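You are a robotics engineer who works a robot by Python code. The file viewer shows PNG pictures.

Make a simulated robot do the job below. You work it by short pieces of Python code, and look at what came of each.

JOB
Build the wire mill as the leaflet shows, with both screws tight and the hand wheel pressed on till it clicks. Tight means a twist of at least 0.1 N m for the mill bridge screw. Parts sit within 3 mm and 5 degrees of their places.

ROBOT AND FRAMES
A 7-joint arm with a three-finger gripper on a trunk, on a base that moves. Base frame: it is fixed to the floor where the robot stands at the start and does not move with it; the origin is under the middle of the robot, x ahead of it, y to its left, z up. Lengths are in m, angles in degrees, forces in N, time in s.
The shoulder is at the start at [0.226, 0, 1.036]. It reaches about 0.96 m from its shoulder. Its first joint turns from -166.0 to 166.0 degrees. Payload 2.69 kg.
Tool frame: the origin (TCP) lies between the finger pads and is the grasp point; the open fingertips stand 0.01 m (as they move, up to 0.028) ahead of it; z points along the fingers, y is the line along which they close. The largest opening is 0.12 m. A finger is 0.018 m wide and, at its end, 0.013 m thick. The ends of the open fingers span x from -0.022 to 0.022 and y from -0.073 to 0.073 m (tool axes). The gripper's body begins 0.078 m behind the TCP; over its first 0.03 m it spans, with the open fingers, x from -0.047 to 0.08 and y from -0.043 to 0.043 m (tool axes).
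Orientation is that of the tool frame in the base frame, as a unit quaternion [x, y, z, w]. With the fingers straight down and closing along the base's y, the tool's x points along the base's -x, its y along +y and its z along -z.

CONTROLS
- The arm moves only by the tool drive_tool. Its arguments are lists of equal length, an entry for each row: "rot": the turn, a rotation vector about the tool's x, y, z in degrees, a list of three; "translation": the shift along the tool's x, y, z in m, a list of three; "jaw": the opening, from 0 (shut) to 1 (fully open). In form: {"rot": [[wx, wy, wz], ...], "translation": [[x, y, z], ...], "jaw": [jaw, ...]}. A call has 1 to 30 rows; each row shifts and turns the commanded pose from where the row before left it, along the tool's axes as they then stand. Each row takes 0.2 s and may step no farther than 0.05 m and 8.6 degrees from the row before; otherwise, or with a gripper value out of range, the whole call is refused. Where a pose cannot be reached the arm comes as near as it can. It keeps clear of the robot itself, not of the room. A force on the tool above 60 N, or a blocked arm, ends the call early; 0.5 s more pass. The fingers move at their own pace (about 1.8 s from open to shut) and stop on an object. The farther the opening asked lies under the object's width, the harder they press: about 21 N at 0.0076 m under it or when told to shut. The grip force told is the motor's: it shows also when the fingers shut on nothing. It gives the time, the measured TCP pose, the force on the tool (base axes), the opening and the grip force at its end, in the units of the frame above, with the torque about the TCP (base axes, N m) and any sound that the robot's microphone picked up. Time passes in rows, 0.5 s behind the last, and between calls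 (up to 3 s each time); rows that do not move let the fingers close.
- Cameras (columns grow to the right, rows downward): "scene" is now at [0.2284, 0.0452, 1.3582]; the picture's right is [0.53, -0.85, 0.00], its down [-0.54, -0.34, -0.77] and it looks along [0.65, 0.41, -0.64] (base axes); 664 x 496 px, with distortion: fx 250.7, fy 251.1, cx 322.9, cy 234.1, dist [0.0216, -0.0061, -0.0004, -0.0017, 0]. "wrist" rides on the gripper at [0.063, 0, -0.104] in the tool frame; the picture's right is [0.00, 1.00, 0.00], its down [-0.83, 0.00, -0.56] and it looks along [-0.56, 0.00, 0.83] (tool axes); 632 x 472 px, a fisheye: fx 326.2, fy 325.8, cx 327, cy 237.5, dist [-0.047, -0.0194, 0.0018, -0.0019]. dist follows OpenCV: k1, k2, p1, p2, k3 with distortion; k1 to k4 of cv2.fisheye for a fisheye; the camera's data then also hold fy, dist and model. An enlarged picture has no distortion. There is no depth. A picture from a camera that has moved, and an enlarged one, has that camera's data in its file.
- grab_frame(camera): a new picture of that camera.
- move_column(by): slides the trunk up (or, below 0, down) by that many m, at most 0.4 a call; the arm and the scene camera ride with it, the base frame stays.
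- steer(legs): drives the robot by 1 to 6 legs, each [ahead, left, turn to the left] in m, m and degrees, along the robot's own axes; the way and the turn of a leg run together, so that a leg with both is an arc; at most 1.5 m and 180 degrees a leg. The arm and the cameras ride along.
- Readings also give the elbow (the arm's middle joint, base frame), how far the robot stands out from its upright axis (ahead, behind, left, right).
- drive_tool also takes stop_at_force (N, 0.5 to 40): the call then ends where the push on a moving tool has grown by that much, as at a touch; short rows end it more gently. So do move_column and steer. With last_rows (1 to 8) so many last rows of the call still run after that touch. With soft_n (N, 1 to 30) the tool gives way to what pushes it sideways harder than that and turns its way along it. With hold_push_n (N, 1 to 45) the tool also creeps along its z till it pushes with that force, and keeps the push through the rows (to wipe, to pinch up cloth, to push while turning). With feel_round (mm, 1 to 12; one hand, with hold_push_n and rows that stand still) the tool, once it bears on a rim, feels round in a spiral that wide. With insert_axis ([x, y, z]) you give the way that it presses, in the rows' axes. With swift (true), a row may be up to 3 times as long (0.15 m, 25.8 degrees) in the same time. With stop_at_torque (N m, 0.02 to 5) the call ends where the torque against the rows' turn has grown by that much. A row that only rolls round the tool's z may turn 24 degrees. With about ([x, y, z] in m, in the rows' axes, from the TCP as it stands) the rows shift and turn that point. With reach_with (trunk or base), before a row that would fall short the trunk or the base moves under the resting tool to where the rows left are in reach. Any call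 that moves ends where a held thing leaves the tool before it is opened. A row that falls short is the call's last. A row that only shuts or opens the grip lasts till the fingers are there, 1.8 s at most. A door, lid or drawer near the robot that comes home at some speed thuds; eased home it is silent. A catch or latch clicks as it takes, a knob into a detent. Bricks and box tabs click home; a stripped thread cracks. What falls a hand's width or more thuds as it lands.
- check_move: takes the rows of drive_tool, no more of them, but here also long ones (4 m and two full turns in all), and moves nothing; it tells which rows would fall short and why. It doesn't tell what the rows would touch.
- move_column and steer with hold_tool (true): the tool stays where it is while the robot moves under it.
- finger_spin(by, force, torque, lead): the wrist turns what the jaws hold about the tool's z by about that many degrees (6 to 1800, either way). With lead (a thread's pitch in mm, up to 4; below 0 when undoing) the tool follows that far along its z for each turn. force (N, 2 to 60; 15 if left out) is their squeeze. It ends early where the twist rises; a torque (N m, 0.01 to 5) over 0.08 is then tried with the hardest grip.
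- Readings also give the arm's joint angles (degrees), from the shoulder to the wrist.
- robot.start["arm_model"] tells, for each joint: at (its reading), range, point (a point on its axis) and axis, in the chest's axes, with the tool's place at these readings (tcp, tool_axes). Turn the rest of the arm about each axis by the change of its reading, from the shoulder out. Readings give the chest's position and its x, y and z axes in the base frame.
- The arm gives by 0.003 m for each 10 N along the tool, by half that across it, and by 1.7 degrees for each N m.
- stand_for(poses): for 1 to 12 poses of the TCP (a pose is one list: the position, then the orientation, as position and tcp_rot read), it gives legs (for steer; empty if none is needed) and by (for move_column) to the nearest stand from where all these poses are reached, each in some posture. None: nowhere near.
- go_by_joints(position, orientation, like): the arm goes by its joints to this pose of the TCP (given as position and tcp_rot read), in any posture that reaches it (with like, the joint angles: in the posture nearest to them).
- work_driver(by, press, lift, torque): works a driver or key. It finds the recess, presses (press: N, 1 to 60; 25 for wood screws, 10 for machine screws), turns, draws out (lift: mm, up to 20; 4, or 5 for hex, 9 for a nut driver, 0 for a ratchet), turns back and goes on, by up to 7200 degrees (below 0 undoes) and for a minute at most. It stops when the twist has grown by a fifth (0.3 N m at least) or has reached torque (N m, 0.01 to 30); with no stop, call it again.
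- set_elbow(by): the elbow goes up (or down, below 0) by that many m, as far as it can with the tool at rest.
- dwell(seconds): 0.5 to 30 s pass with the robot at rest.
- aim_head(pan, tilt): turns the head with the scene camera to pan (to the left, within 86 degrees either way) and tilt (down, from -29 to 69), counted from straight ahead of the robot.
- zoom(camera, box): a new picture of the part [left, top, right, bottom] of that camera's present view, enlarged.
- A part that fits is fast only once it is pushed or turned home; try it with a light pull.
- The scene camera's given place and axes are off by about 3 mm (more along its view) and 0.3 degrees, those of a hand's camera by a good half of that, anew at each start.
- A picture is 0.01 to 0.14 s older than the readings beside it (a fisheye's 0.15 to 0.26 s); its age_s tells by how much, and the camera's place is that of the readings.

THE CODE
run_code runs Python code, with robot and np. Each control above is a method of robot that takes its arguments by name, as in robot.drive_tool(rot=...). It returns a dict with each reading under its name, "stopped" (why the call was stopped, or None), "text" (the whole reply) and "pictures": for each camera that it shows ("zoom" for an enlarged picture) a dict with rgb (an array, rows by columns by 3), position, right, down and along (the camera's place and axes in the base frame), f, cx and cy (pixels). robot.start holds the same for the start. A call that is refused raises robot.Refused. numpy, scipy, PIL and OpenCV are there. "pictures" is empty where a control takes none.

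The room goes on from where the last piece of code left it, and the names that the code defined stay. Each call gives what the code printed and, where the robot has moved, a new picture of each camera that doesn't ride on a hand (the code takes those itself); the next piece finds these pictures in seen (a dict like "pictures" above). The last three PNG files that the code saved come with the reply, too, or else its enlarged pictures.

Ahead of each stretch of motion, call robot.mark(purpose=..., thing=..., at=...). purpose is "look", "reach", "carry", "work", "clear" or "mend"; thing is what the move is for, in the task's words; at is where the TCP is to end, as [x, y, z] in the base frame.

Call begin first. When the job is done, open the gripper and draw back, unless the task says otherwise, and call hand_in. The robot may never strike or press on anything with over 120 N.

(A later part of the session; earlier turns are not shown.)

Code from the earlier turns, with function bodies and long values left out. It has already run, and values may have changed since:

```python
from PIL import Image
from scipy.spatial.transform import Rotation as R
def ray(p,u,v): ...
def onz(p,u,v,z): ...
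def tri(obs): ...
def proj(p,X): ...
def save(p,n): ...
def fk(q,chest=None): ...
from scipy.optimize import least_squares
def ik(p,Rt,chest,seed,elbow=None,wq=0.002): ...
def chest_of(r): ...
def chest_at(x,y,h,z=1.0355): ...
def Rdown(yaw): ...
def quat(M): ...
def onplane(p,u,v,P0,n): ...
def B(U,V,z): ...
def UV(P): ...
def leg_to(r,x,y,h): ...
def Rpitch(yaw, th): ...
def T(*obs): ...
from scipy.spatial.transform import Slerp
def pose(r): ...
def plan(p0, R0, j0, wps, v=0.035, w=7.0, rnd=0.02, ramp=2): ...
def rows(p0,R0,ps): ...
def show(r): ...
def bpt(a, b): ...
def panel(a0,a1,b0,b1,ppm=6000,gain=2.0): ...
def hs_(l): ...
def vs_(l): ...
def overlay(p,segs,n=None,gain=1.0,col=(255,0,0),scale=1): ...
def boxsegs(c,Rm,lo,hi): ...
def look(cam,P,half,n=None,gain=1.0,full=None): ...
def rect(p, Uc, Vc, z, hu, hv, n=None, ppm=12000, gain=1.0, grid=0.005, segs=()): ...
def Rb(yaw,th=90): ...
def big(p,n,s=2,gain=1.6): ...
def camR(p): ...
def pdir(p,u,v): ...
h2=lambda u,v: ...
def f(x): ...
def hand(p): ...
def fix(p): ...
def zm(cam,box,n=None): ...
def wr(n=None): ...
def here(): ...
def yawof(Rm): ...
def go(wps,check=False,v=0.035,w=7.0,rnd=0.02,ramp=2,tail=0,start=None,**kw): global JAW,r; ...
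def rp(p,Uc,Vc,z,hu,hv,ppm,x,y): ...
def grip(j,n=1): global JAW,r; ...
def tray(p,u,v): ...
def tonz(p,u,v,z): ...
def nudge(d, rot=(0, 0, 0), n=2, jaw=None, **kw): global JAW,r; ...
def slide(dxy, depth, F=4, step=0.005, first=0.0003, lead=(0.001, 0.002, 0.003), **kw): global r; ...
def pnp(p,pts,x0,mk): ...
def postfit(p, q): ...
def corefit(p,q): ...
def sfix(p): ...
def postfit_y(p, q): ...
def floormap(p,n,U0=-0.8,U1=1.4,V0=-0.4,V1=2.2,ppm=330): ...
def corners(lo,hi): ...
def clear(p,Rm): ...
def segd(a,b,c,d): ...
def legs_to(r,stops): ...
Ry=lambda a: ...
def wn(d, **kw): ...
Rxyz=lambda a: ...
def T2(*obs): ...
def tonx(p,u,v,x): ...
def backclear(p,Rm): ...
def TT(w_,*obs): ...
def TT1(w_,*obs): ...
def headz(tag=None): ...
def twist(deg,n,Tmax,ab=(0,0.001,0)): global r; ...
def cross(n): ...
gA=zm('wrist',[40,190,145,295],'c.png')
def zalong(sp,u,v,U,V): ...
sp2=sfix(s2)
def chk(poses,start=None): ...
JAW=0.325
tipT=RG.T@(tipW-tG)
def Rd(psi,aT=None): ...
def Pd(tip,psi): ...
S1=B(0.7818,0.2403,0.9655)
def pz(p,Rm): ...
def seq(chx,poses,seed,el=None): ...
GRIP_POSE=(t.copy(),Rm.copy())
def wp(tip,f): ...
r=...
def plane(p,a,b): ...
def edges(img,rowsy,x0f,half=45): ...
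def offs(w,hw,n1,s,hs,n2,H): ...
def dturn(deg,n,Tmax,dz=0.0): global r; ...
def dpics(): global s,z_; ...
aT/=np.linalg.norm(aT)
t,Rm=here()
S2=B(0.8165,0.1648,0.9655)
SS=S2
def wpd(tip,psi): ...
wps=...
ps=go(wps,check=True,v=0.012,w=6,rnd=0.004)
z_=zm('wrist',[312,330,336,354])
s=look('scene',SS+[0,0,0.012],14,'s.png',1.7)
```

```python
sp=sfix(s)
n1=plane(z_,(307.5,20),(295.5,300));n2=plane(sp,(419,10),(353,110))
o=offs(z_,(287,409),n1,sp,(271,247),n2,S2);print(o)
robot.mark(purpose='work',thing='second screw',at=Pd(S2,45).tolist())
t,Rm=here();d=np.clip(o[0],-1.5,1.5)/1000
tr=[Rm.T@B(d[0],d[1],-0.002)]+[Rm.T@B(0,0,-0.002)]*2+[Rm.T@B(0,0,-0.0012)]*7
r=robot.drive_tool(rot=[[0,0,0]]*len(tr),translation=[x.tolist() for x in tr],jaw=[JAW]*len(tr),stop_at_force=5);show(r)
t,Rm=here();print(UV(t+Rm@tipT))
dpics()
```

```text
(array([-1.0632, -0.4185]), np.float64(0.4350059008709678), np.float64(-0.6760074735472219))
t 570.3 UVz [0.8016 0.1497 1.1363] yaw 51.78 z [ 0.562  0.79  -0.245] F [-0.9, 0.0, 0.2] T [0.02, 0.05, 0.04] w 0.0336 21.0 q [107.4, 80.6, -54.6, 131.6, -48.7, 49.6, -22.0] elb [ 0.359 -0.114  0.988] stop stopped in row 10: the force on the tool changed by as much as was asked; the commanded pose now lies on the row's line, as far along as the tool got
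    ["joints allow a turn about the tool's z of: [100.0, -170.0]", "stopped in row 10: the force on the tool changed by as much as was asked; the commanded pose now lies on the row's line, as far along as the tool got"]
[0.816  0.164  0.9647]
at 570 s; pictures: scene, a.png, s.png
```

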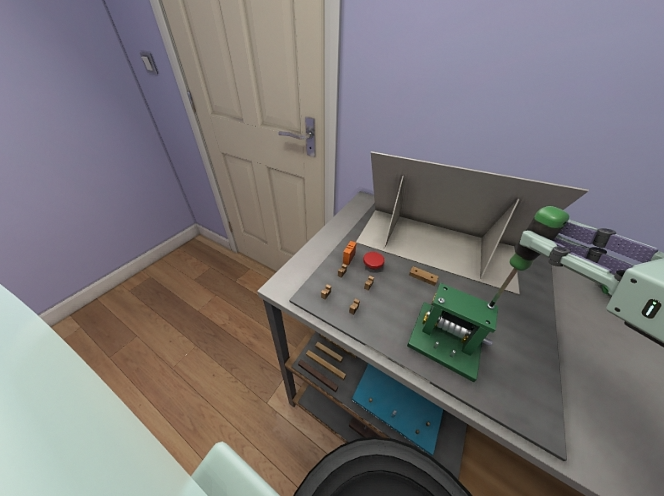

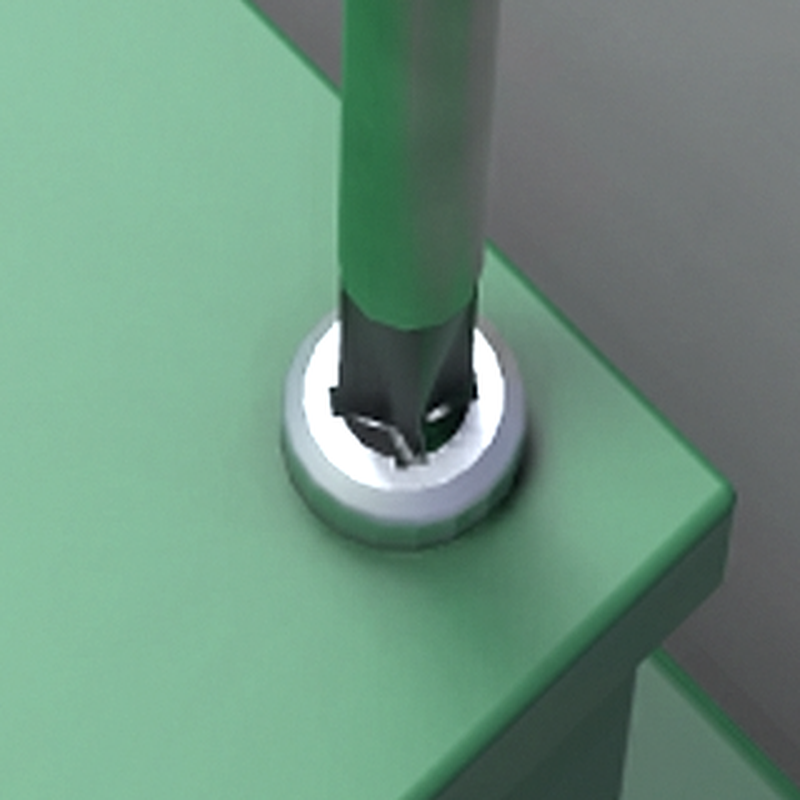

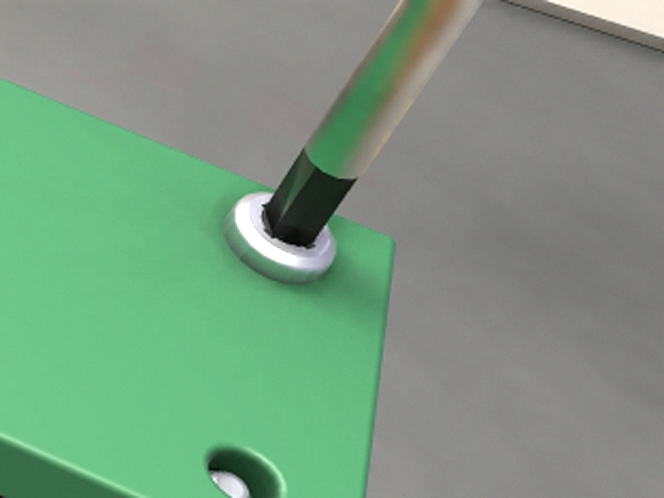

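```python
wn((0,0,-0.002),n=2)
dturn(20,16,0.2)
dpics()
```

```text
t 570.7 UVz [0.8013 0.1494 1.1362] yaw 51.93 z [ 0.566  0.789 -0.241] F [-1.4, -0.8, 6.7] T [0.03, 0.05, 0.04] w 0.0336 20.8 q [107.5, 80.4, -54.7, 131.6, -48.8, 49.6, -22.1] elb [ 0.356 -0.115  0.988] stop None
    ["joints allow a turn about the tool's z of: [100.0, -170.0]"]
   cam-tcp [0.8009 0.1483 1.135 ] 51.99 [ 0.564   0.7907 -0.238 ]
t 576.1 UVz [0.7979 0.1533 1.1351] yaw 34.96 z [ 0.765  0.598 -0.238] F [-0.3, 0.3, 0.1] T [0.0, -0.02, -0.02] w 0.0336 20.4 q [115.7, 87.4, -53.7, 142.6, -67.5, 37.2, 4.5] elb [ 0.308 -0.104  1.032] stop stopped in row 15: the torque grew by the amount asked; the commanded pose is now the measured one
    ["joints allow a turn about the tool's z of: [20.0, -180.0]", 'stopped in row 15: the torque grew by the amount asked; the commanded pose is now the measured one']
psi 28.4 twist about shaft -0.029 tip [0.8164 0.1649 0.9649]
at 576 s; pictures: scene, a.png, s.png
```

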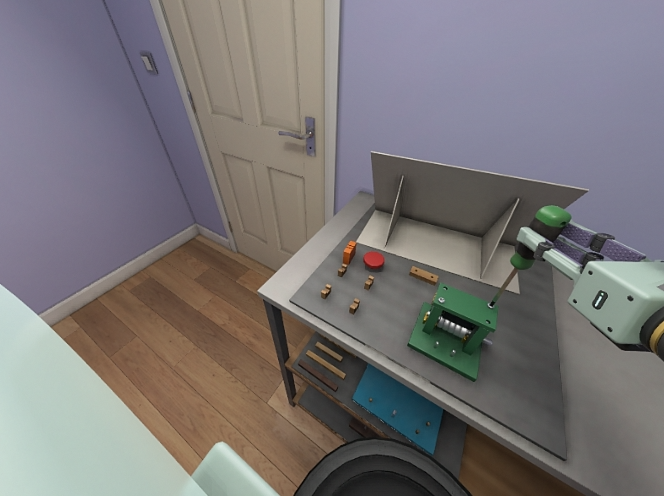

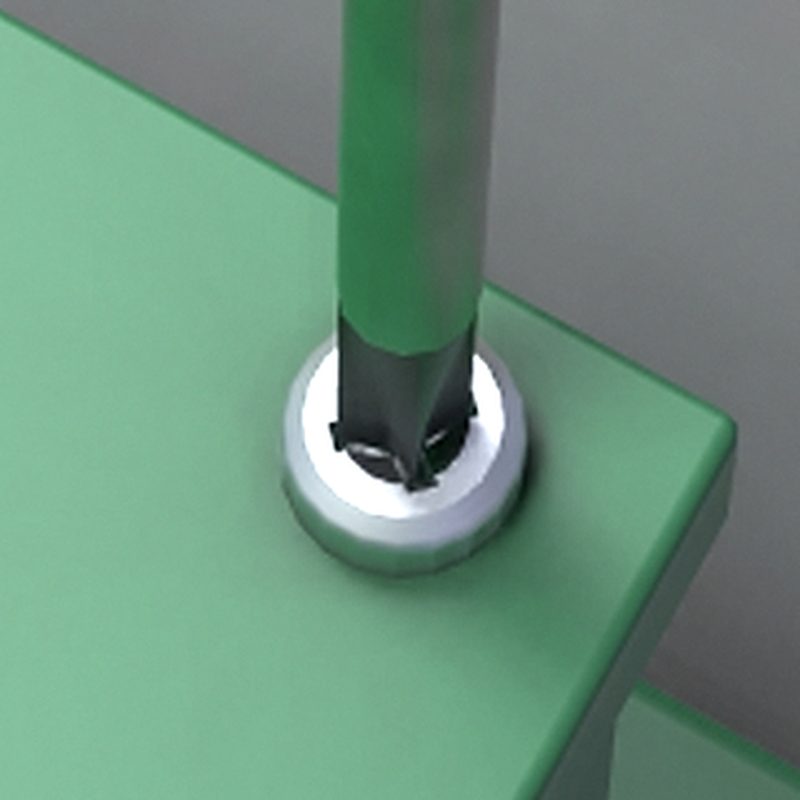

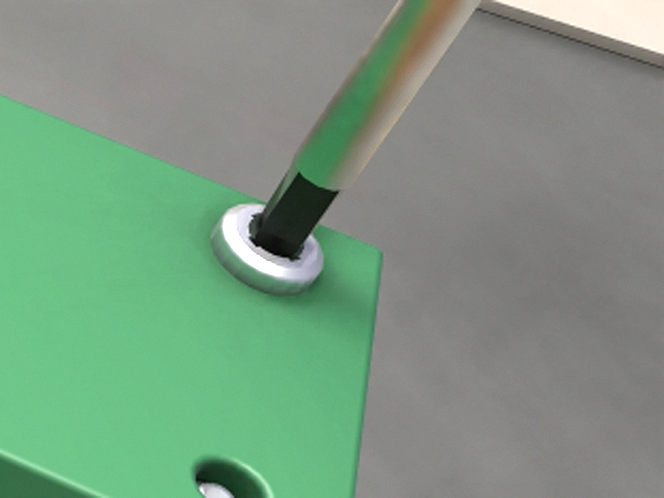

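```python
t,Rm=here()
Rp=R.from_euler('z',-4.6,degrees=True).as_matrix()@GRIP_POSE[1];tp_=B(0.8855,0.2960,UV(GRIP_POSE[0])[2])
print('tip at rest',UV(tp_+Rp@tipT))
sl=Slerp([0,1],R.from_matrix([Rm,Rp]))
def wp(tip,f): Rr=sl(f).as_matrix();return (B(*tip)-Rr@tipT,Rr,0.)
tr_=UV(tp_+Rp@tipT)
wps=[(t+[0,0,0.014],Rm,0.),wp((0.835,0.16,0.995),0.2),wp((0.865,0.145,0.99),0.5),wp((0.876,0.13,0.955),0.85),wp((tr_[0],tr_[1],0.90),1.0),wp((tr_[0],tr_[1],tr_[2]+0.008),1.0)]
ps=go(wps,check=True,v=0.028,w=6,rnd=0.006)
for p_,R_,j_ in ps: print(UV(p_).round(3),'tip',UV(p_+R_@tipT).round(3),backclear(p_,R_) if (p_[2]<1.03) else '',UV(p_-R_[:,2]*0.235).round(2))
```

```text
tip at rest [0.8755 0.1277 0.8558]
22 every row is in reach
[0.797 0.154 1.144] tip [0.816 0.165 0.973]  [0.6  0.04 1.2 ]
[0.803 0.159 1.151] tip [0.819 0.164 0.98 ]  [0.61 0.05 1.22]
[0.816 0.17  1.155] tip [0.823 0.163 0.984]  [0.63 0.06 1.24]
[0.829 0.182 1.159] tip [0.829 0.162 0.989]  [0.65 0.07 1.26]
[0.842 0.193 1.162] tip [0.835 0.16  0.994]  [0.67 0.08 1.28]
[0.852 0.203 1.156] tip [0.839 0.157 0.991]  [0.7  0.09 1.29]
[0.862 0.213 1.149] tip [0.844 0.153 0.989]  [0.72 0.1  1.3 ]
[0.873 0.223 1.142] tip [0.849 0.15  0.988]  [0.74 0.12 1.31]
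[0.883 0.233 1.135] tip [0.856 0.148 0.988]  [0.76 0.14 1.31]
[0.892 0.243 1.128] tip [0.863 0.145 0.989]  [0.79 0.15 1.32]
[0.895 0.25  1.113] tip [0.864 0.141 0.984]  [0.8  0.17 1.31]
[0.896 0.257 1.096] tip [0.864 0.137 0.977]  [0.82 0.19 1.31]
[0.897 0.264 1.079] tip [0.866 0.134 0.971]  [0.83 0.21 1.3 ]
[0.898 0.271 1.062] tip [0.868 0.132 0.965]  [0.84 0.23 1.29]
[0.898 0.277 1.045] tip [0.871 0.13  0.961]  [0.86 0.25 1.27]
[0.899 0.284 1.027] tip [0.875 0.13  0.956] 72 [0.87 0.28 1.26]
[0.896 0.288 1.004] tip [0.875 0.129 0.943] 78 [0.88 0.29 1.24]
[0.892 0.291 0.977] tip [0.875 0.128 0.927] 78 [0.88 0.31 1.21]
[0.888 0.294 0.951] tip [0.875 0.127 0.911] 75 [0.88 0.33 1.18]
[0.886 0.296 0.924] tip [0.875 0.128 0.891] 88 [0.89 0.34 1.16]
[0.886 0.296 0.906] tip [0.876 0.128 0.873] 97 [0.89 0.34 1.14]
[0.886 0.296 0.897] tip [0.876 0.128 0.864] 101 [0.89 0.34 1.13]
at 576 s; pictures: scene
```

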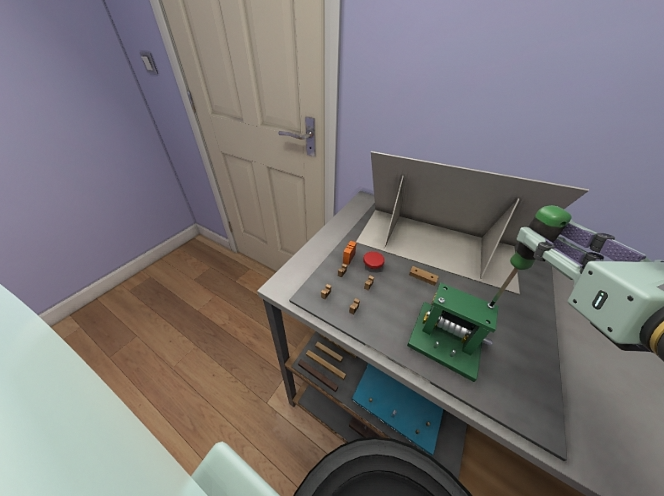

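```python
robot.mark(purpose='carry',thing='screwdriver',at=tp_.tolist())
go(wps,v=0.028,w=6,rnd=0.006)
p=wr();big(p,'w.png',gain=1.3)
a=look('wrist',B(0.895,0.29,0.87),80,None,1.3);print(UV(a['tcp']))
im=rect(a,0.90,0.29,0.867,0.04,0.045,'r.png',ppm=10000,gain=1.5,grid=0.01)
```

```text
t 580.9 UVz [0.8867 0.2948 0.8953] yaw 88.21 z [ 0.029 -0.173 -0.984] F [-0.6, -0.4, -0.6] T [0.04, -0.01, -0.01] w 0.0336 21.0 q [44.1, 106.6, -87.9, 110.2, -77.8, 95.4, -22.1] elb [0.711 0.021 1.14 ] stop None
    ["joints allow a turn about the tool's z of: [200.0, -150.0]"]
   cam-tcp [0.8854 0.2961 0.8948] err mm [-0.1339  0.109  -2.1767] rot err [-0.1   0.05  0.27]
[0.8854 0.2961 0.8948]
at 581 s; pictures: scene, w.png, r.png
```

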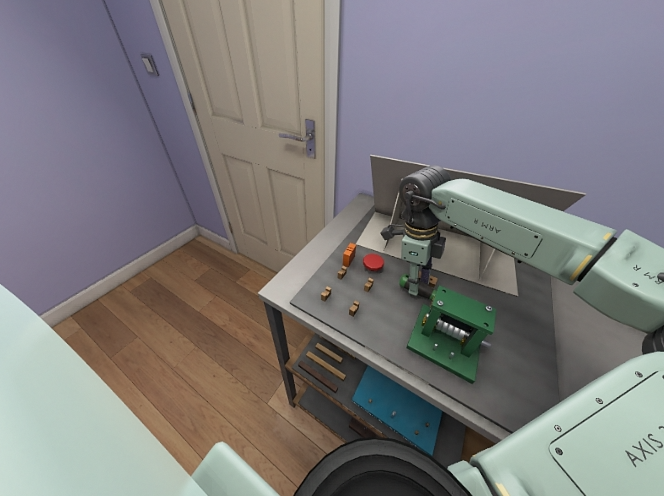

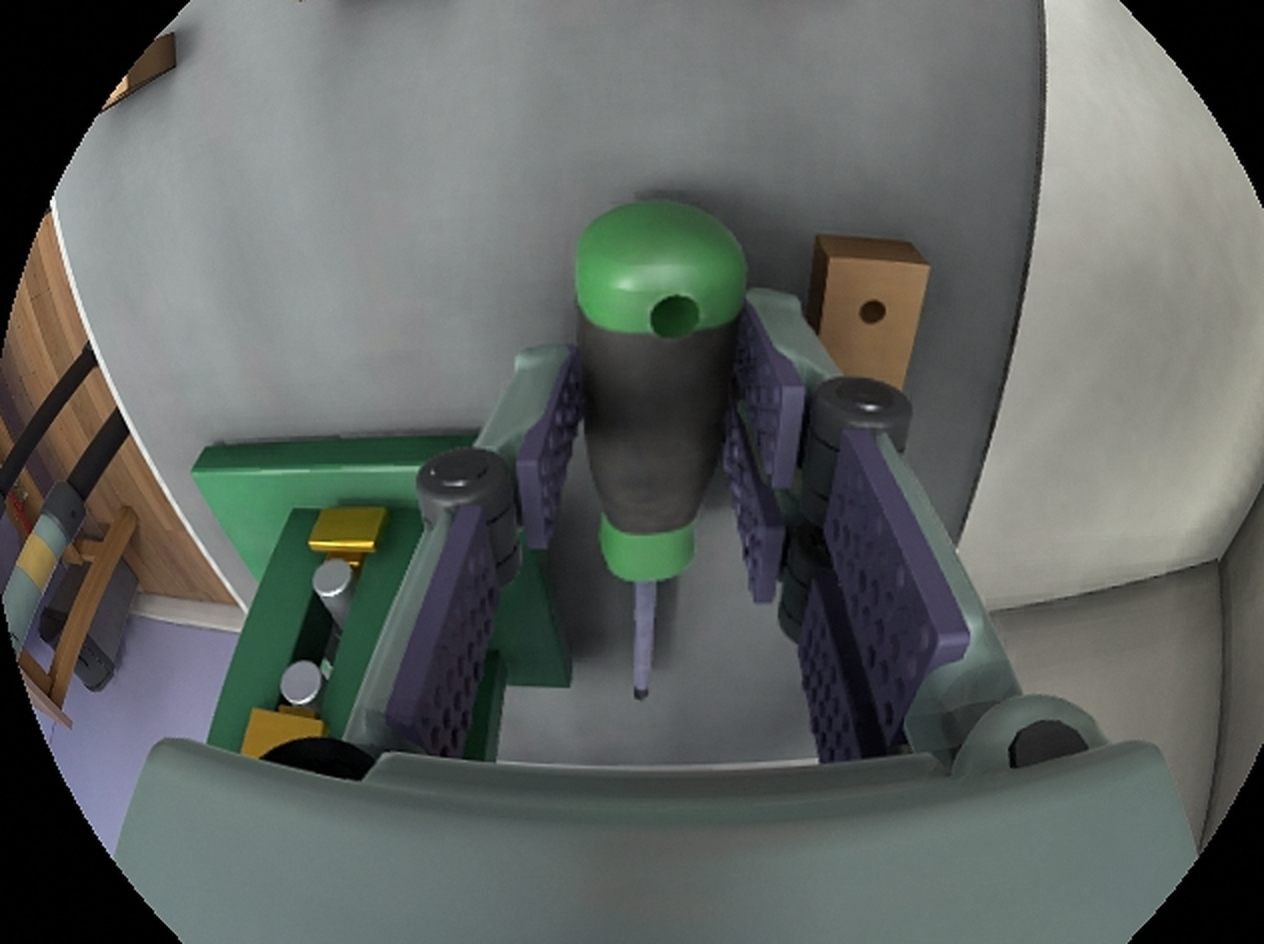

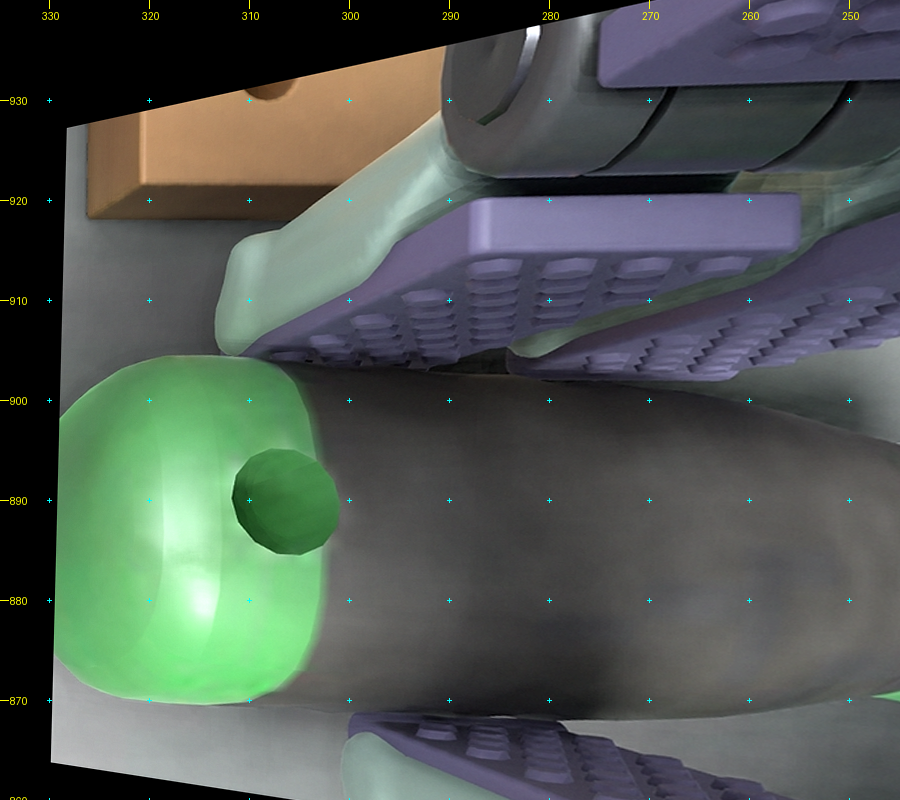

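```python
wn((0,0,-0.0072),n=5,stop_at_force=3)
robot.mark(purpose='clear',thing='screwdriver',at=B(0.8855,0.30,0.93).tolist())
grip(0.325)
t,Rm=here();u=UV(t)
robot.mark(purpose='reach',thing='guide',at=B(0.8911,0.4849,0.9045).tolist())
wps=[(B(u[0],u[1]+0.004,0.925),Rm,0.33),(B(0.887,0.36,0.955),Rb(90,99),0.45),(B(0.891,0.47,0.957),Rb(95,98),0.5),(B(0.8911,0.4849,0.938),Rb(95,98),0.5)]
ps=go(wps,check=True,v=0.028,rnd=0.008)
for p_,R_,j_ in ps: print(UV(p_).round(3),backclear(p_,R_))
go(wps,v=0.028,rnd=0.008)
p=wr();big(p,'w.png',gain=1.2)
a=look('wrist',B(0.8917,0.4784,0.89),75,'z.png',1.2)
im=rect(a,0.8917,0.4784,0.8965,0.032,0.02,'r.png',ppm=14000,gain=1.0)
```

```text
t 582.4 UVz [0.8876 0.2948 0.8906] yaw 88.21 z [ 0.028 -0.17  -0.985] F [-0.2, 0.4, -0.8] T [0.04, -0.03, 0.03] w 0.0336 21.4 q [44.2, 106.2, -88.4, 110.3, -78.3, 95.0, -22.1] elb [0.708 0.021 1.137] stop None
    ["joints allow a turn about the tool's z of: [200.0, -150.0]"]
   cam-tcp [0.8852 0.2951 0.889 ] 88.19 [ 0.0261 -0.1729 -0.9846]
t 582.9 UVz [0.8863 0.2964 0.8881] yaw 88.21 z [ 0.028 -0.17  -0.985] F [-0.6, 0.2, -0.7] T [0.01, -0.06, 0.0] w 0.0389 0.1 q [44.2, 106.1, -88.6, 110.3, -78.4, 95.0, -22.1] elb [0.71  0.018 1.137] stop None
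    ['mean force: [0.13, -0.61, 0.13]', "joints allow a turn about the tool's z of: [200.0, -150.0]"]
11 every row is in reach
[0.886 0.297 0.897] 101
[0.886 0.299 0.914] 92
[0.886 0.314 0.932] 81
[0.887 0.338 0.944] 73
[0.887 0.362 0.954] 65
[0.888 0.388 0.956] 62
[0.889 0.415 0.956] 59
[0.89  0.441 0.956] 56
[0.891 0.467 0.955] 54
[0.891 0.479 0.945] 58
[0.891 0.485 0.938] 61
t 585.5 UVz [0.891  0.4871 0.9382] yaw 94.76 z [ 0.037 -0.145 -0.989] F [0.4, 0.1, 0.5] T [-0.02, -0.05, 0.03] w 0.0599 0.1 q [15.7, 109.4, -88.9, 91.9, -73.3, 98.6, -18.4] elb [0.772 0.179 1.158] stop None
    ["joints allow a turn about the tool's z of: [190.0, -150.0]"]
   cam-tcp [0.8898 0.4861 0.9376] err mm [-1.322   1.2206 -0.3977] rot err [-0.6  -0.17 -0.16]
at 585 s; pictures: scene, w.png, z.png, r.png
```

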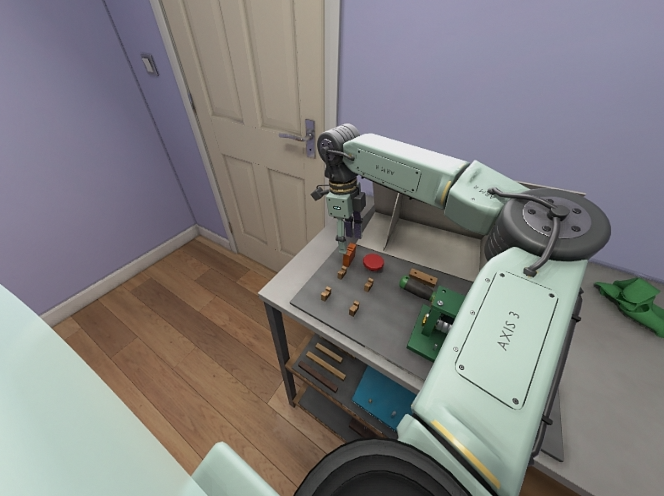

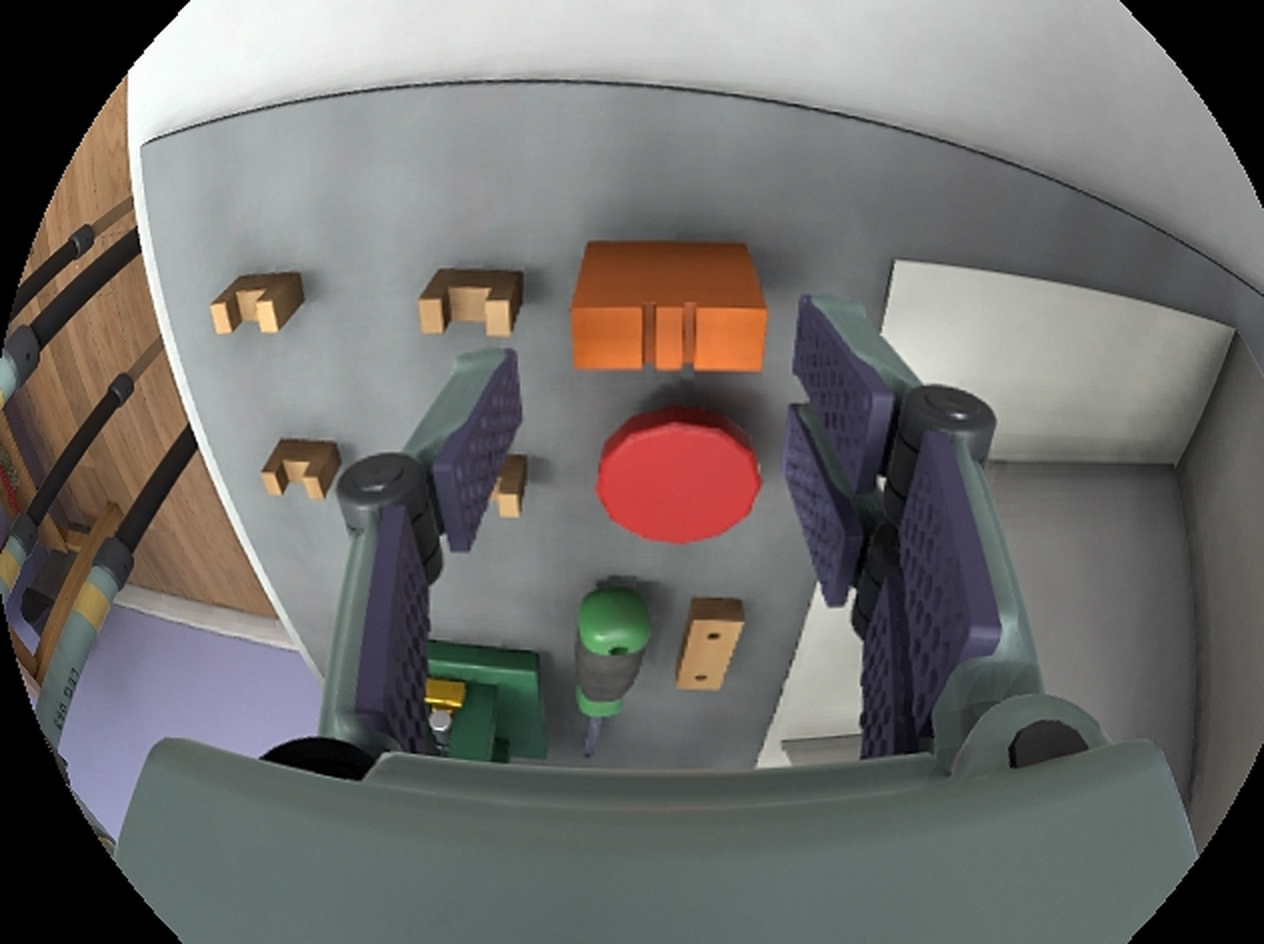

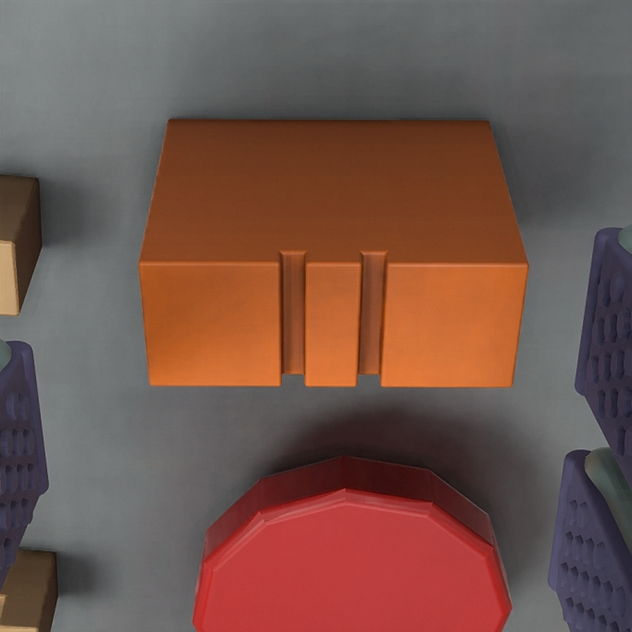

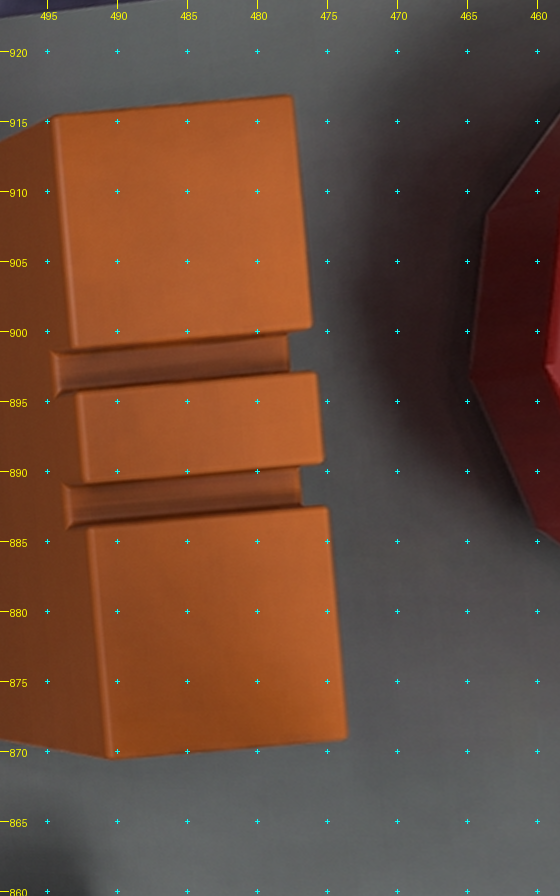

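```python
aG=a
print('far-left top',T((aG,528,264),(gA,164,275)))
print('far-right top',T((aG,514,387),(gA,255,266)))
print('near-left top',T((aG,140,263),(gA,338,461)))
print('near-right top',T((aG,149,385),(gA,414,454)))
print('far-left bot',T((aG,490,121),(gA,358,169)))
print('bot on mat',UV(onz(aG,490,121,0.853)),UV(onz(aG,168,120,0.853)))
for z in (0.888,0.890,0.892,0.894):
    c=np.array([UV(onz(aG,*x,z)) for x in ((528,264),(514,387),(140,263),(149,385))]);print(z,c.mean(0),np.linalg.norm(c[0]-c[2]),np.linalg.norm(c[0]-c[1]),np.degrees(np.arctan2(*(c[0]+c[1]-c[2]-c[3])[1::-1])),c[0],c[2])
whB=look('wrist',B(0.905,0.42,0.873),50,'b.png',1.2)
sG=look('scene',B(0.895,0.455,0.875),28,'s.png',1.5)
```

```text
far-left top (array([0.9166, 0.4923, 0.8918]), [0.0001, 0.0001])
far-right top (array([0.9183, 0.4744, 0.8917]), [0.0003, 0.0003])
near-left top (array([0.869 , 0.4879, 0.8919]), [0.0003, 0.0003])
near-right top (array([0.8703, 0.4704, 0.8918]), [0.0002, 0.0002])
far-left bot (array([0.9168, 0.492 , 0.847 ]), [0.0001, 0.0001])
bot on mat [0.9158 0.4943 0.853 ] [0.8695 0.4903 0.853 ]
0.888 [0.894  0.4791 0.888 ] 0.04881004285316329 0.018239844939876074 4.957804989220016 [0.9175 0.4903 0.888 ] [0.8689 0.486  0.888 ]
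0.89 [0.8939 0.4803 0.89  ] 0.04812921949626256 0.01798542778030362 4.957804989220001 [0.917  0.4913 0.89  ] [0.8691 0.4871 0.89  ]
0.892 [0.8937 0.4815 0.892 ] 0.04744839613936215 0.017731010620731093 4.957804989220074 [0.9165 0.4923 0.892 ] [0.8693 0.4882 0.892 ]
0.894 [0.8935 0.4826 0.894 ] 0.04676757278246142 0.017476593461158638 4.957804989220156 [0.9161 0.4933 0.894 ] [0.8695 0.4892 0.894 ]
at 585 s; pictures: b.png, s.png
```

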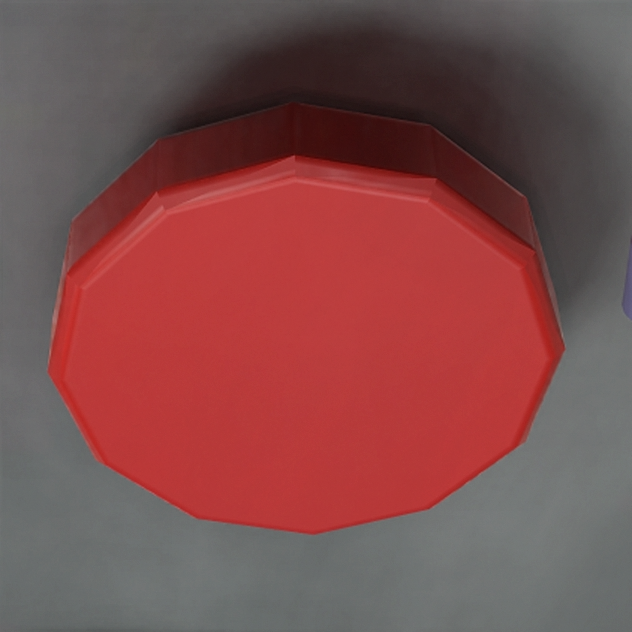

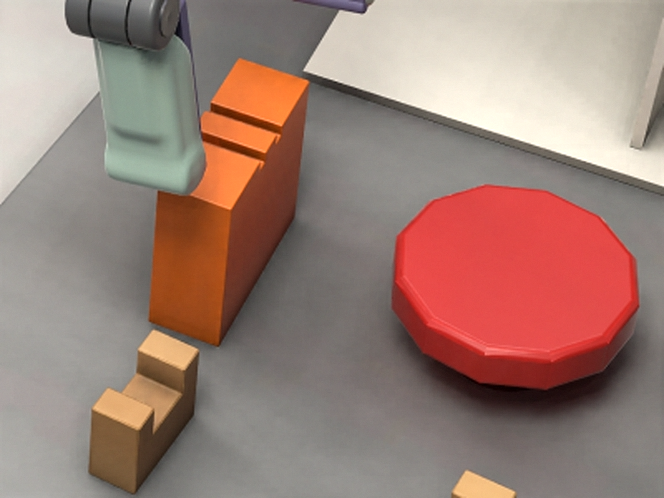

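```python
sg=sfix(sG)
print('far-left top',T((aG,528,264),(sg,241,59)),T((gA,164,275),(sg,241,59)))
print('far-right top',T((aG,514,387),(sg,309,81)),T((gA,255,266),(sg,309,81)))
print('near-right top',T((aG,149,385),(sg,232,209)),T((gA,414,454),(sg,232,209)))
print('near-left bot',T((aG,168,120),(sg,149,321)))
print('scene on mat',UV(onz(sg,149,321,0.853)),UV(onz(sg,219,346,0.853)))
print('gA on mat',UV(onz(gA,358,169,0.853)),UV(onz(gA,429,161,0.853)),UV(onz(gA,541,329,0.853)))
```

```text
far-left top (array([0.9172, 0.492 , 0.8931]), [0.0012, 0.0012]) (array([0.9177, 0.4908, 0.8934]), [0.0006, 0.0006])
far-right top (array([0.9189, 0.4747, 0.8933]), [0.0009, 0.0009]) (array([0.919 , 0.4735, 0.8934]), [0.0009, 0.0009])
near-right top (array([0.8714, 0.4704, 0.8932]), [0.0012, 0.0012]) (array([0.8716, 0.4691, 0.8936]), [0.0006, 0.0006])
near-left bot (array([0.8698, 0.4879, 0.8491]), [0.0009, 0.0009])
scene on mat [0.8673 0.4857 0.853 ] [0.869  0.4683 0.853 ]
gA on mat [0.9194 0.4855 0.853 ] [0.9208 0.4688 0.853 ] [0.8747 0.4648 0.853 ]
at 585 s; pictures: none, as the robot has not moved
```

```python
Rg=Rb(95,98)
go([(B(0.8932,0.4878,0.922),Rg,0.48),(B(0.8932,0.4880,0.9022),Rg,0.46)],v=0.012,rnd=0.004)
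a=look('wrist',B(0.8937,0.4817,0.885),85,'z.png',1.2)
s=look('scene',B(0.893,0.48,0.885),24,'s.png',1.5)
```

```text
t 586.8 UVz [0.8942 0.4867 0.9035] yaw 95.4 z [ 0.037 -0.129 -0.991] F [0.8, 0.7, -0.6] T [0.02, 0.01, 0.0] w 0.0555 0.0 q [16.1, 106.6, -91.2, 93.4, -76.0, 95.2, -18.2] elb [0.777 0.171 1.138] stop None
    ["joints allow a turn about the tool's z of: [190.0, -150.0]"]
   cam-tcp [0.8938 0.487  0.9013] err mm [ 0.6186 -1.0308 -0.9051] rot err [0.28 0.02 0.27]
at 587 s; pictures: scene, z.png, s.png
```

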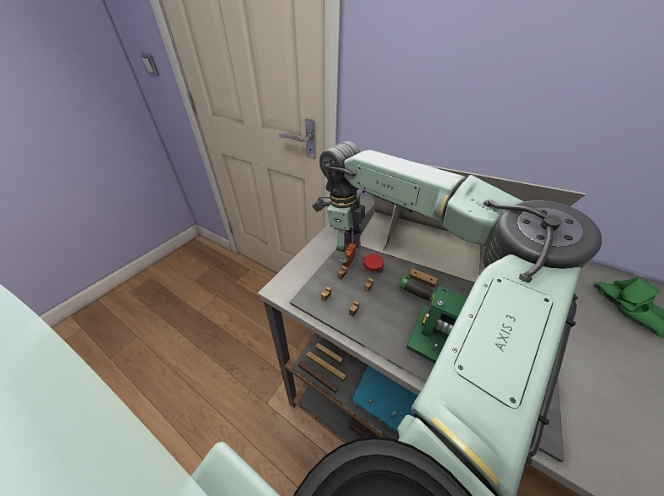

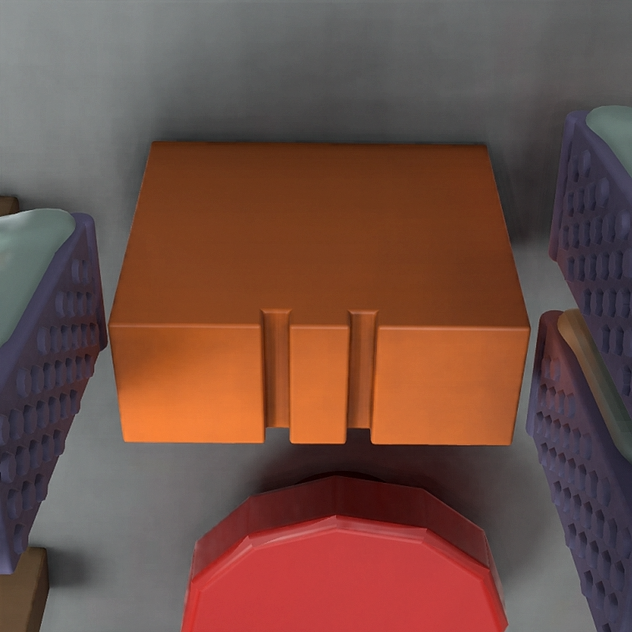

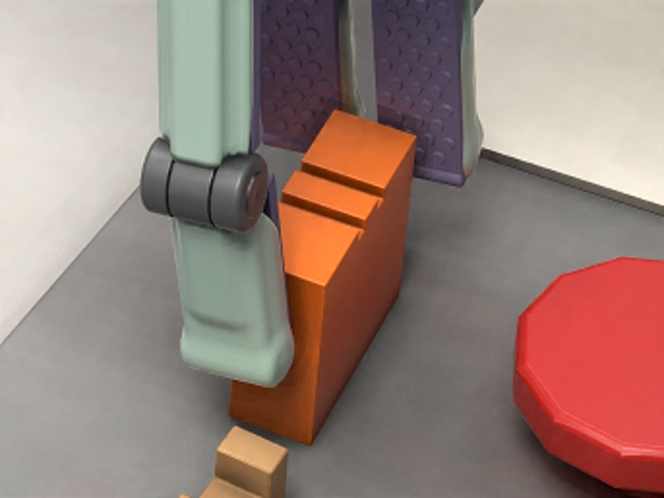

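```python
grip(0.0)
a=look('wrist',B(0.8937,0.4817,0.885),85,'z.png',1.2);aG2=a
s=look('scene',B(0.893,0.48,0.885),24,'s.png',1.5)
```

```text
t 587.9 UVz [0.8943 0.4866 0.9035] yaw 95.4 z [ 0.037 -0.129 -0.991] F [-0.7, 0.1, 0.4] T [-0.02, -0.01, -0.02] w 0.0477 20.6 q [16.2, 106.6, -91.2, 93.5, -76.0, 95.2, -18.2] elb [0.777 0.171 1.138] stop None
    ['mean force: [0.19, -0.01, 0.12]', "joints allow a turn about the tool's z of: [190.0, -150.0]"]
at 588 s; pictures: scene, z.png, s.png
```

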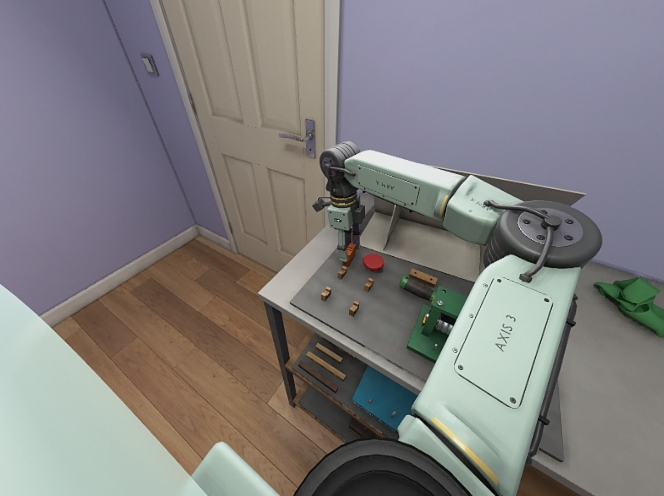

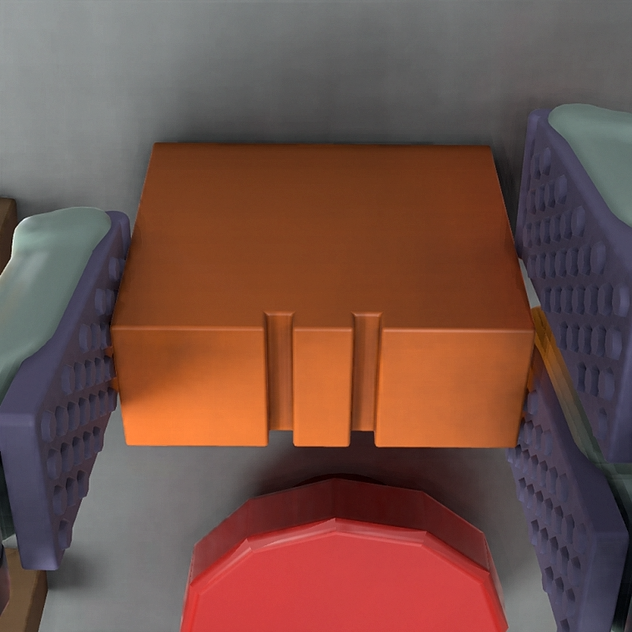

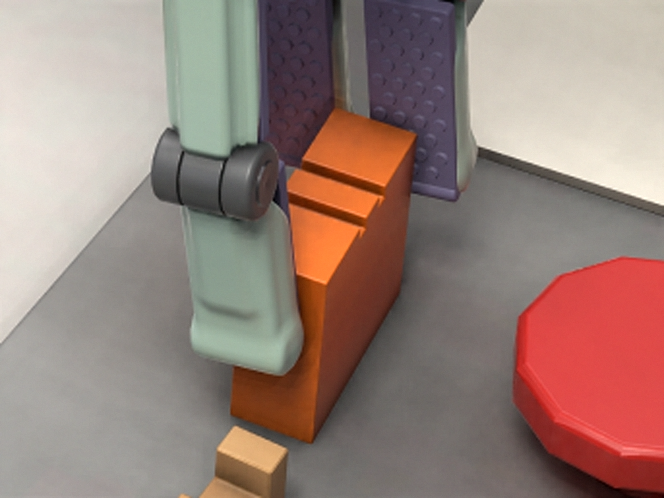

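```python
tg,Rg=aG2['tcp'],aG2['Rt']
def gfit(p,uv,Lg=0.0477,free=True):
    def f(x):
        Rm=R.from_euler('z',x[3],degrees=True).as_matrix()
        Wd,Hh=x[4],x[5]
        X=np.array([[Wd/2,Lg/2,Hh],[Wd/2,-Lg/2,Hh],[-Wd/2,Lg/2,Hh],[-Wd/2,-Lg/2,Hh],[Wd/2,Lg/2,0],[Wd/2,-Lg/2,0]])
        return (proj(p,x[:3]+X@Rm.T)-np.array(uv)).ravel()
    s=least_squares(f,np.r_[B(0.8937,0.4817,0.85),104.5,0.0176,0.0445],x_scale=[.001,.001,.001,1,.001,.001]);return s.x,np.sqrt(np.mean(s.fun**2))
x,e=gfit(aG2,[(111,327),(534,329),(125,446),(518,448),(154,143),(492,146)]);print(UV(x[:3]),x[3]-9.5,x[4:],e)
gW,gH=x[4],x[5];gL=0.0477
gR=Rg.T@R.from_euler('z',x[3],degrees=True).as_matrix();gP=Rg.T@(x[:3]-tg);print(gP*1000)
def Gpose(bottom,yaw):
    Rw=R.from_euler('z',yaw+9.5,degrees=True).as_matrix();Rm=Rw@gR.T;return bottom-Rm@gP,Rm
sP=look('scene',B(0.7515,0.202,0.878),22,'s.png',1.5)
pf,Rf=Gpose(B(0.7515,0.2021,0.868),179.6);print(UV(pf),yawof(Rf))
for k,X in (('far finger tip corner',[-0.0225,0.03,0.028]),('hinge',[-0.0255,0.035,-0.018]),('body',[-0.028,0,-0.078]),('backbox',[-0.047,0,-0.095])): print(k,UV(pf+Rf@np.array(X)))
```

```text
[0.8946 0.4797 0.8503] 95.18673509338944 [0.0178 0.0441] 1.0499824295274396
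[-0.2727 -0.0145 51.4586]
[0.7443 0.2021 0.919 ] -180.3338438419998
far finger tip corner [0.7706 0.232  0.8943]
hinge [0.7674 0.2369 0.9403]
body [0.7616 0.2019 1.    ]
backbox [0.7782 0.2018 1.0194]
at 588 s; pictures: s.png
```

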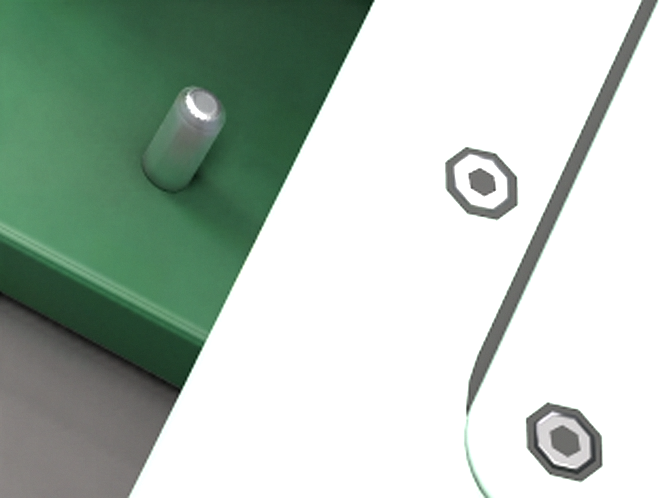

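```python
for k,uv in (('pin1',(414,736)),('pin2',(586,824)),('Lpost',(277,567)),('Lpost in',(357,605)),('Rpost in',(697,776)),('Rpost',(790,823)),('plate near-left',(134,692))):
    print(k,UV(onz(sp2,*h2(*uv),0.868)))
for z in (0.883,0.885,0.887): print(z,UV(onz(sp2,*h2(436,687),z)),UV(onz(sp2,*h2(613,777),z)))
t,Rm=here();u=UV(t)
def gw(b,yaw,j=0.): p_,R_=Gpose(B(*b),yaw);return (p_,R_,j)
wps=[(t+[0,0,0.035],Rm,0.),gw((0.84,0.43,0.915),115),gw((0.76,0.33,0.92),150),gw((0.728,0.25,0.918),175),gw((0.735,0.205,0.912),179.6),gw((0.747,0.2021,0.902),179.6)]
ps=go(wps,check=True,v=0.028,w=6.5,rnd=0.008)
for p_,R_,j_ in ps: print(UV(p_).round(3),round(yawof(R_)),'bottom',UV(p_+R_@gP).round(3),'far corner',UV(p_+R_@np.array([-0.023,0.037,0.028])).round(3),UV(p_+R_@np.array([-0.01,-0.037,0.028])).round(3))
```

```text
pin1 [0.7522 0.218  0.868 ]
pin2 [0.7523 0.1881 0.868 ]
Lpost [0.7721 0.2484 0.868 ]
Lpost in [0.7724 0.2334 0.868 ]
Rpost in [0.7721 0.1729 0.868 ]
Rpost [0.7719 0.1574 0.868 ]
plate near-left [0.733  0.2639 0.868 ]
0.883 [0.7537 0.2186 0.883 ] [0.7536 0.1885 0.883 ]
0.885 [0.7524 0.2189 0.885 ] [0.7522 0.1889 0.885 ]
0.887 [0.751  0.2191 0.887 ] [0.7509 0.1892 0.887 ]
18 every row is in reach
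[0.894 0.487 0.91 ] 95 bottom [0.895 0.48  0.86 ] far corner [0.933 0.464 0.886] [0.858 0.47  0.884]
[0.893 0.486 0.928] 95 bottom [0.894 0.479 0.877] far corner [0.933 0.464 0.904] [0.858 0.469 0.902]
[0.88  0.475 0.943] 100 bottom [0.882 0.468 0.892] far corner [0.922 0.455 0.919] [0.846 0.455 0.917]
[0.862 0.459 0.953] 106 bottom [0.864 0.452 0.902] far corner [0.905 0.444 0.928] [0.83  0.435 0.926]
[0.844 0.442 0.962] 113 bottom [0.846 0.436 0.911] far corner [0.888 0.432 0.938] [0.815 0.415 0.936]
[0.827 0.425 0.967] 119 bottom [0.831 0.418 0.916] far corner [0.873 0.419 0.942] [0.802 0.395 0.94 ]
[0.812 0.406 0.967] 126 bottom [0.816 0.4   0.916] far corner [0.858 0.406 0.943] [0.79  0.373 0.941]
[0.797 0.387 0.968] 132 bottom [0.802 0.382 0.917] far corner [0.842 0.392 0.944] [0.778 0.352 0.942]
[0.782 0.368 0.969] 138 bottom [0.787 0.363 0.918] far corner [0.826 0.378 0.945] [0.767 0.331 0.943]
[0.766 0.349 0.97 ] 145 bottom [0.772 0.345 0.919] far corner [0.809 0.364 0.946] [0.756 0.311 0.944]
[0.753 0.33  0.971] 151 bottom [0.759 0.326 0.92 ] far corner [0.794 0.349 0.946] [0.747 0.291 0.944]
[0.744 0.309 0.97 ] 158 bottom [0.751 0.306 0.919] far corner [0.783 0.333 0.946] [0.742 0.269 0.944]
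[0.735 0.287 0.97 ] 164 bottom [0.742 0.286 0.919] far corner [0.771 0.316 0.945] [0.738 0.248 0.943]
[0.727 0.266 0.969] 170 bottom [0.734 0.265 0.918] far corner [0.759 0.298 0.945] [0.734 0.228 0.943]
[0.722 0.243 0.968] -184 bottom [0.729 0.243 0.917] far corner [0.752 0.278 0.943] [0.733 0.205 0.941]
[0.726 0.217 0.964] -182 bottom [0.733 0.217 0.913] far corner [0.754 0.253 0.94 ] [0.739 0.179 0.938]
[0.733 0.204 0.958] -180 bottom [0.741 0.204 0.907] far corner [0.76  0.241 0.934] [0.747 0.167 0.932]
[0.74  0.202 0.953] -180 bottom [0.747 0.202 0.902] far corner [0.767 0.239 0.928] [0.753 0.165 0.927]
at 588 s; pictures: scene
```

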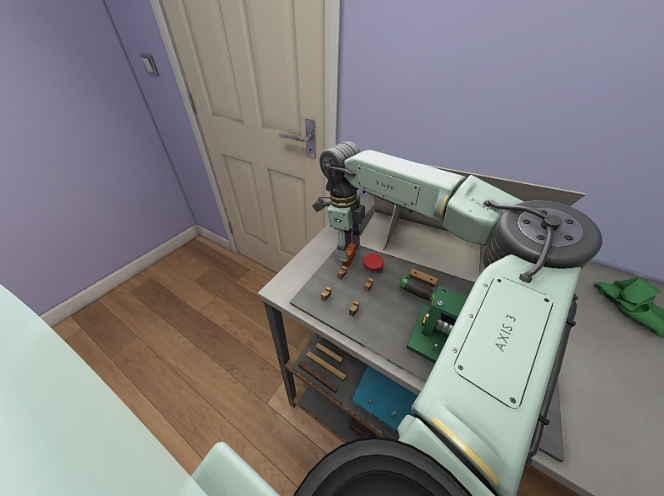

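```python
wps=[(t+[0,0,0.035],Rm,0.),gw((0.84,0.43,0.915),115),gw((0.76,0.33,0.92),150),gw((0.728,0.25,0.92),175),gw((0.735,0.206,0.917),179.8),gw((0.7475,0.203,0.913),179.8)]
robot.mark(purpose='carry',thing='guide',at=Gpose(B(0.7522,0.203,0.868),179.8)[0].tolist())
go(wps,v=0.028,w=6.5,rnd=0.008)
t,Rm=here()
a=look('wrist',t+Rm@gP,85,'z.png',1.2)
b=look('wrist',B(0.7522,0.203,0.88),45,'b.png',1.3)
s=look('scene',B(0.755,0.205,0.915),34,'s.png',1.5)
```

```text
t 591.9 UVz [0.7394 0.2027 0.9633] yaw -180.44 z [ 0.126  0.024 -0.992] F [0.3, -0.7, -0.1] T [0.02, 0.02, 0.01] w 0.0477 20.7 q [79.8, 101.1, -61.5, 138.9, -67.7, 96.0, -115.7] elb [ 0.532 -0.107  1.123] stop None
    ["joints allow a turn about the tool's z of: [70.0, -60.0]"]
   cam-tcp [0.738  0.2035 0.963 ] err mm [-2.3296  0.5379 -0.9859] rot err [ 0.05  0.32 -0.31]
at 592 s; pictures: scene, z.png, b.png, s.png
```

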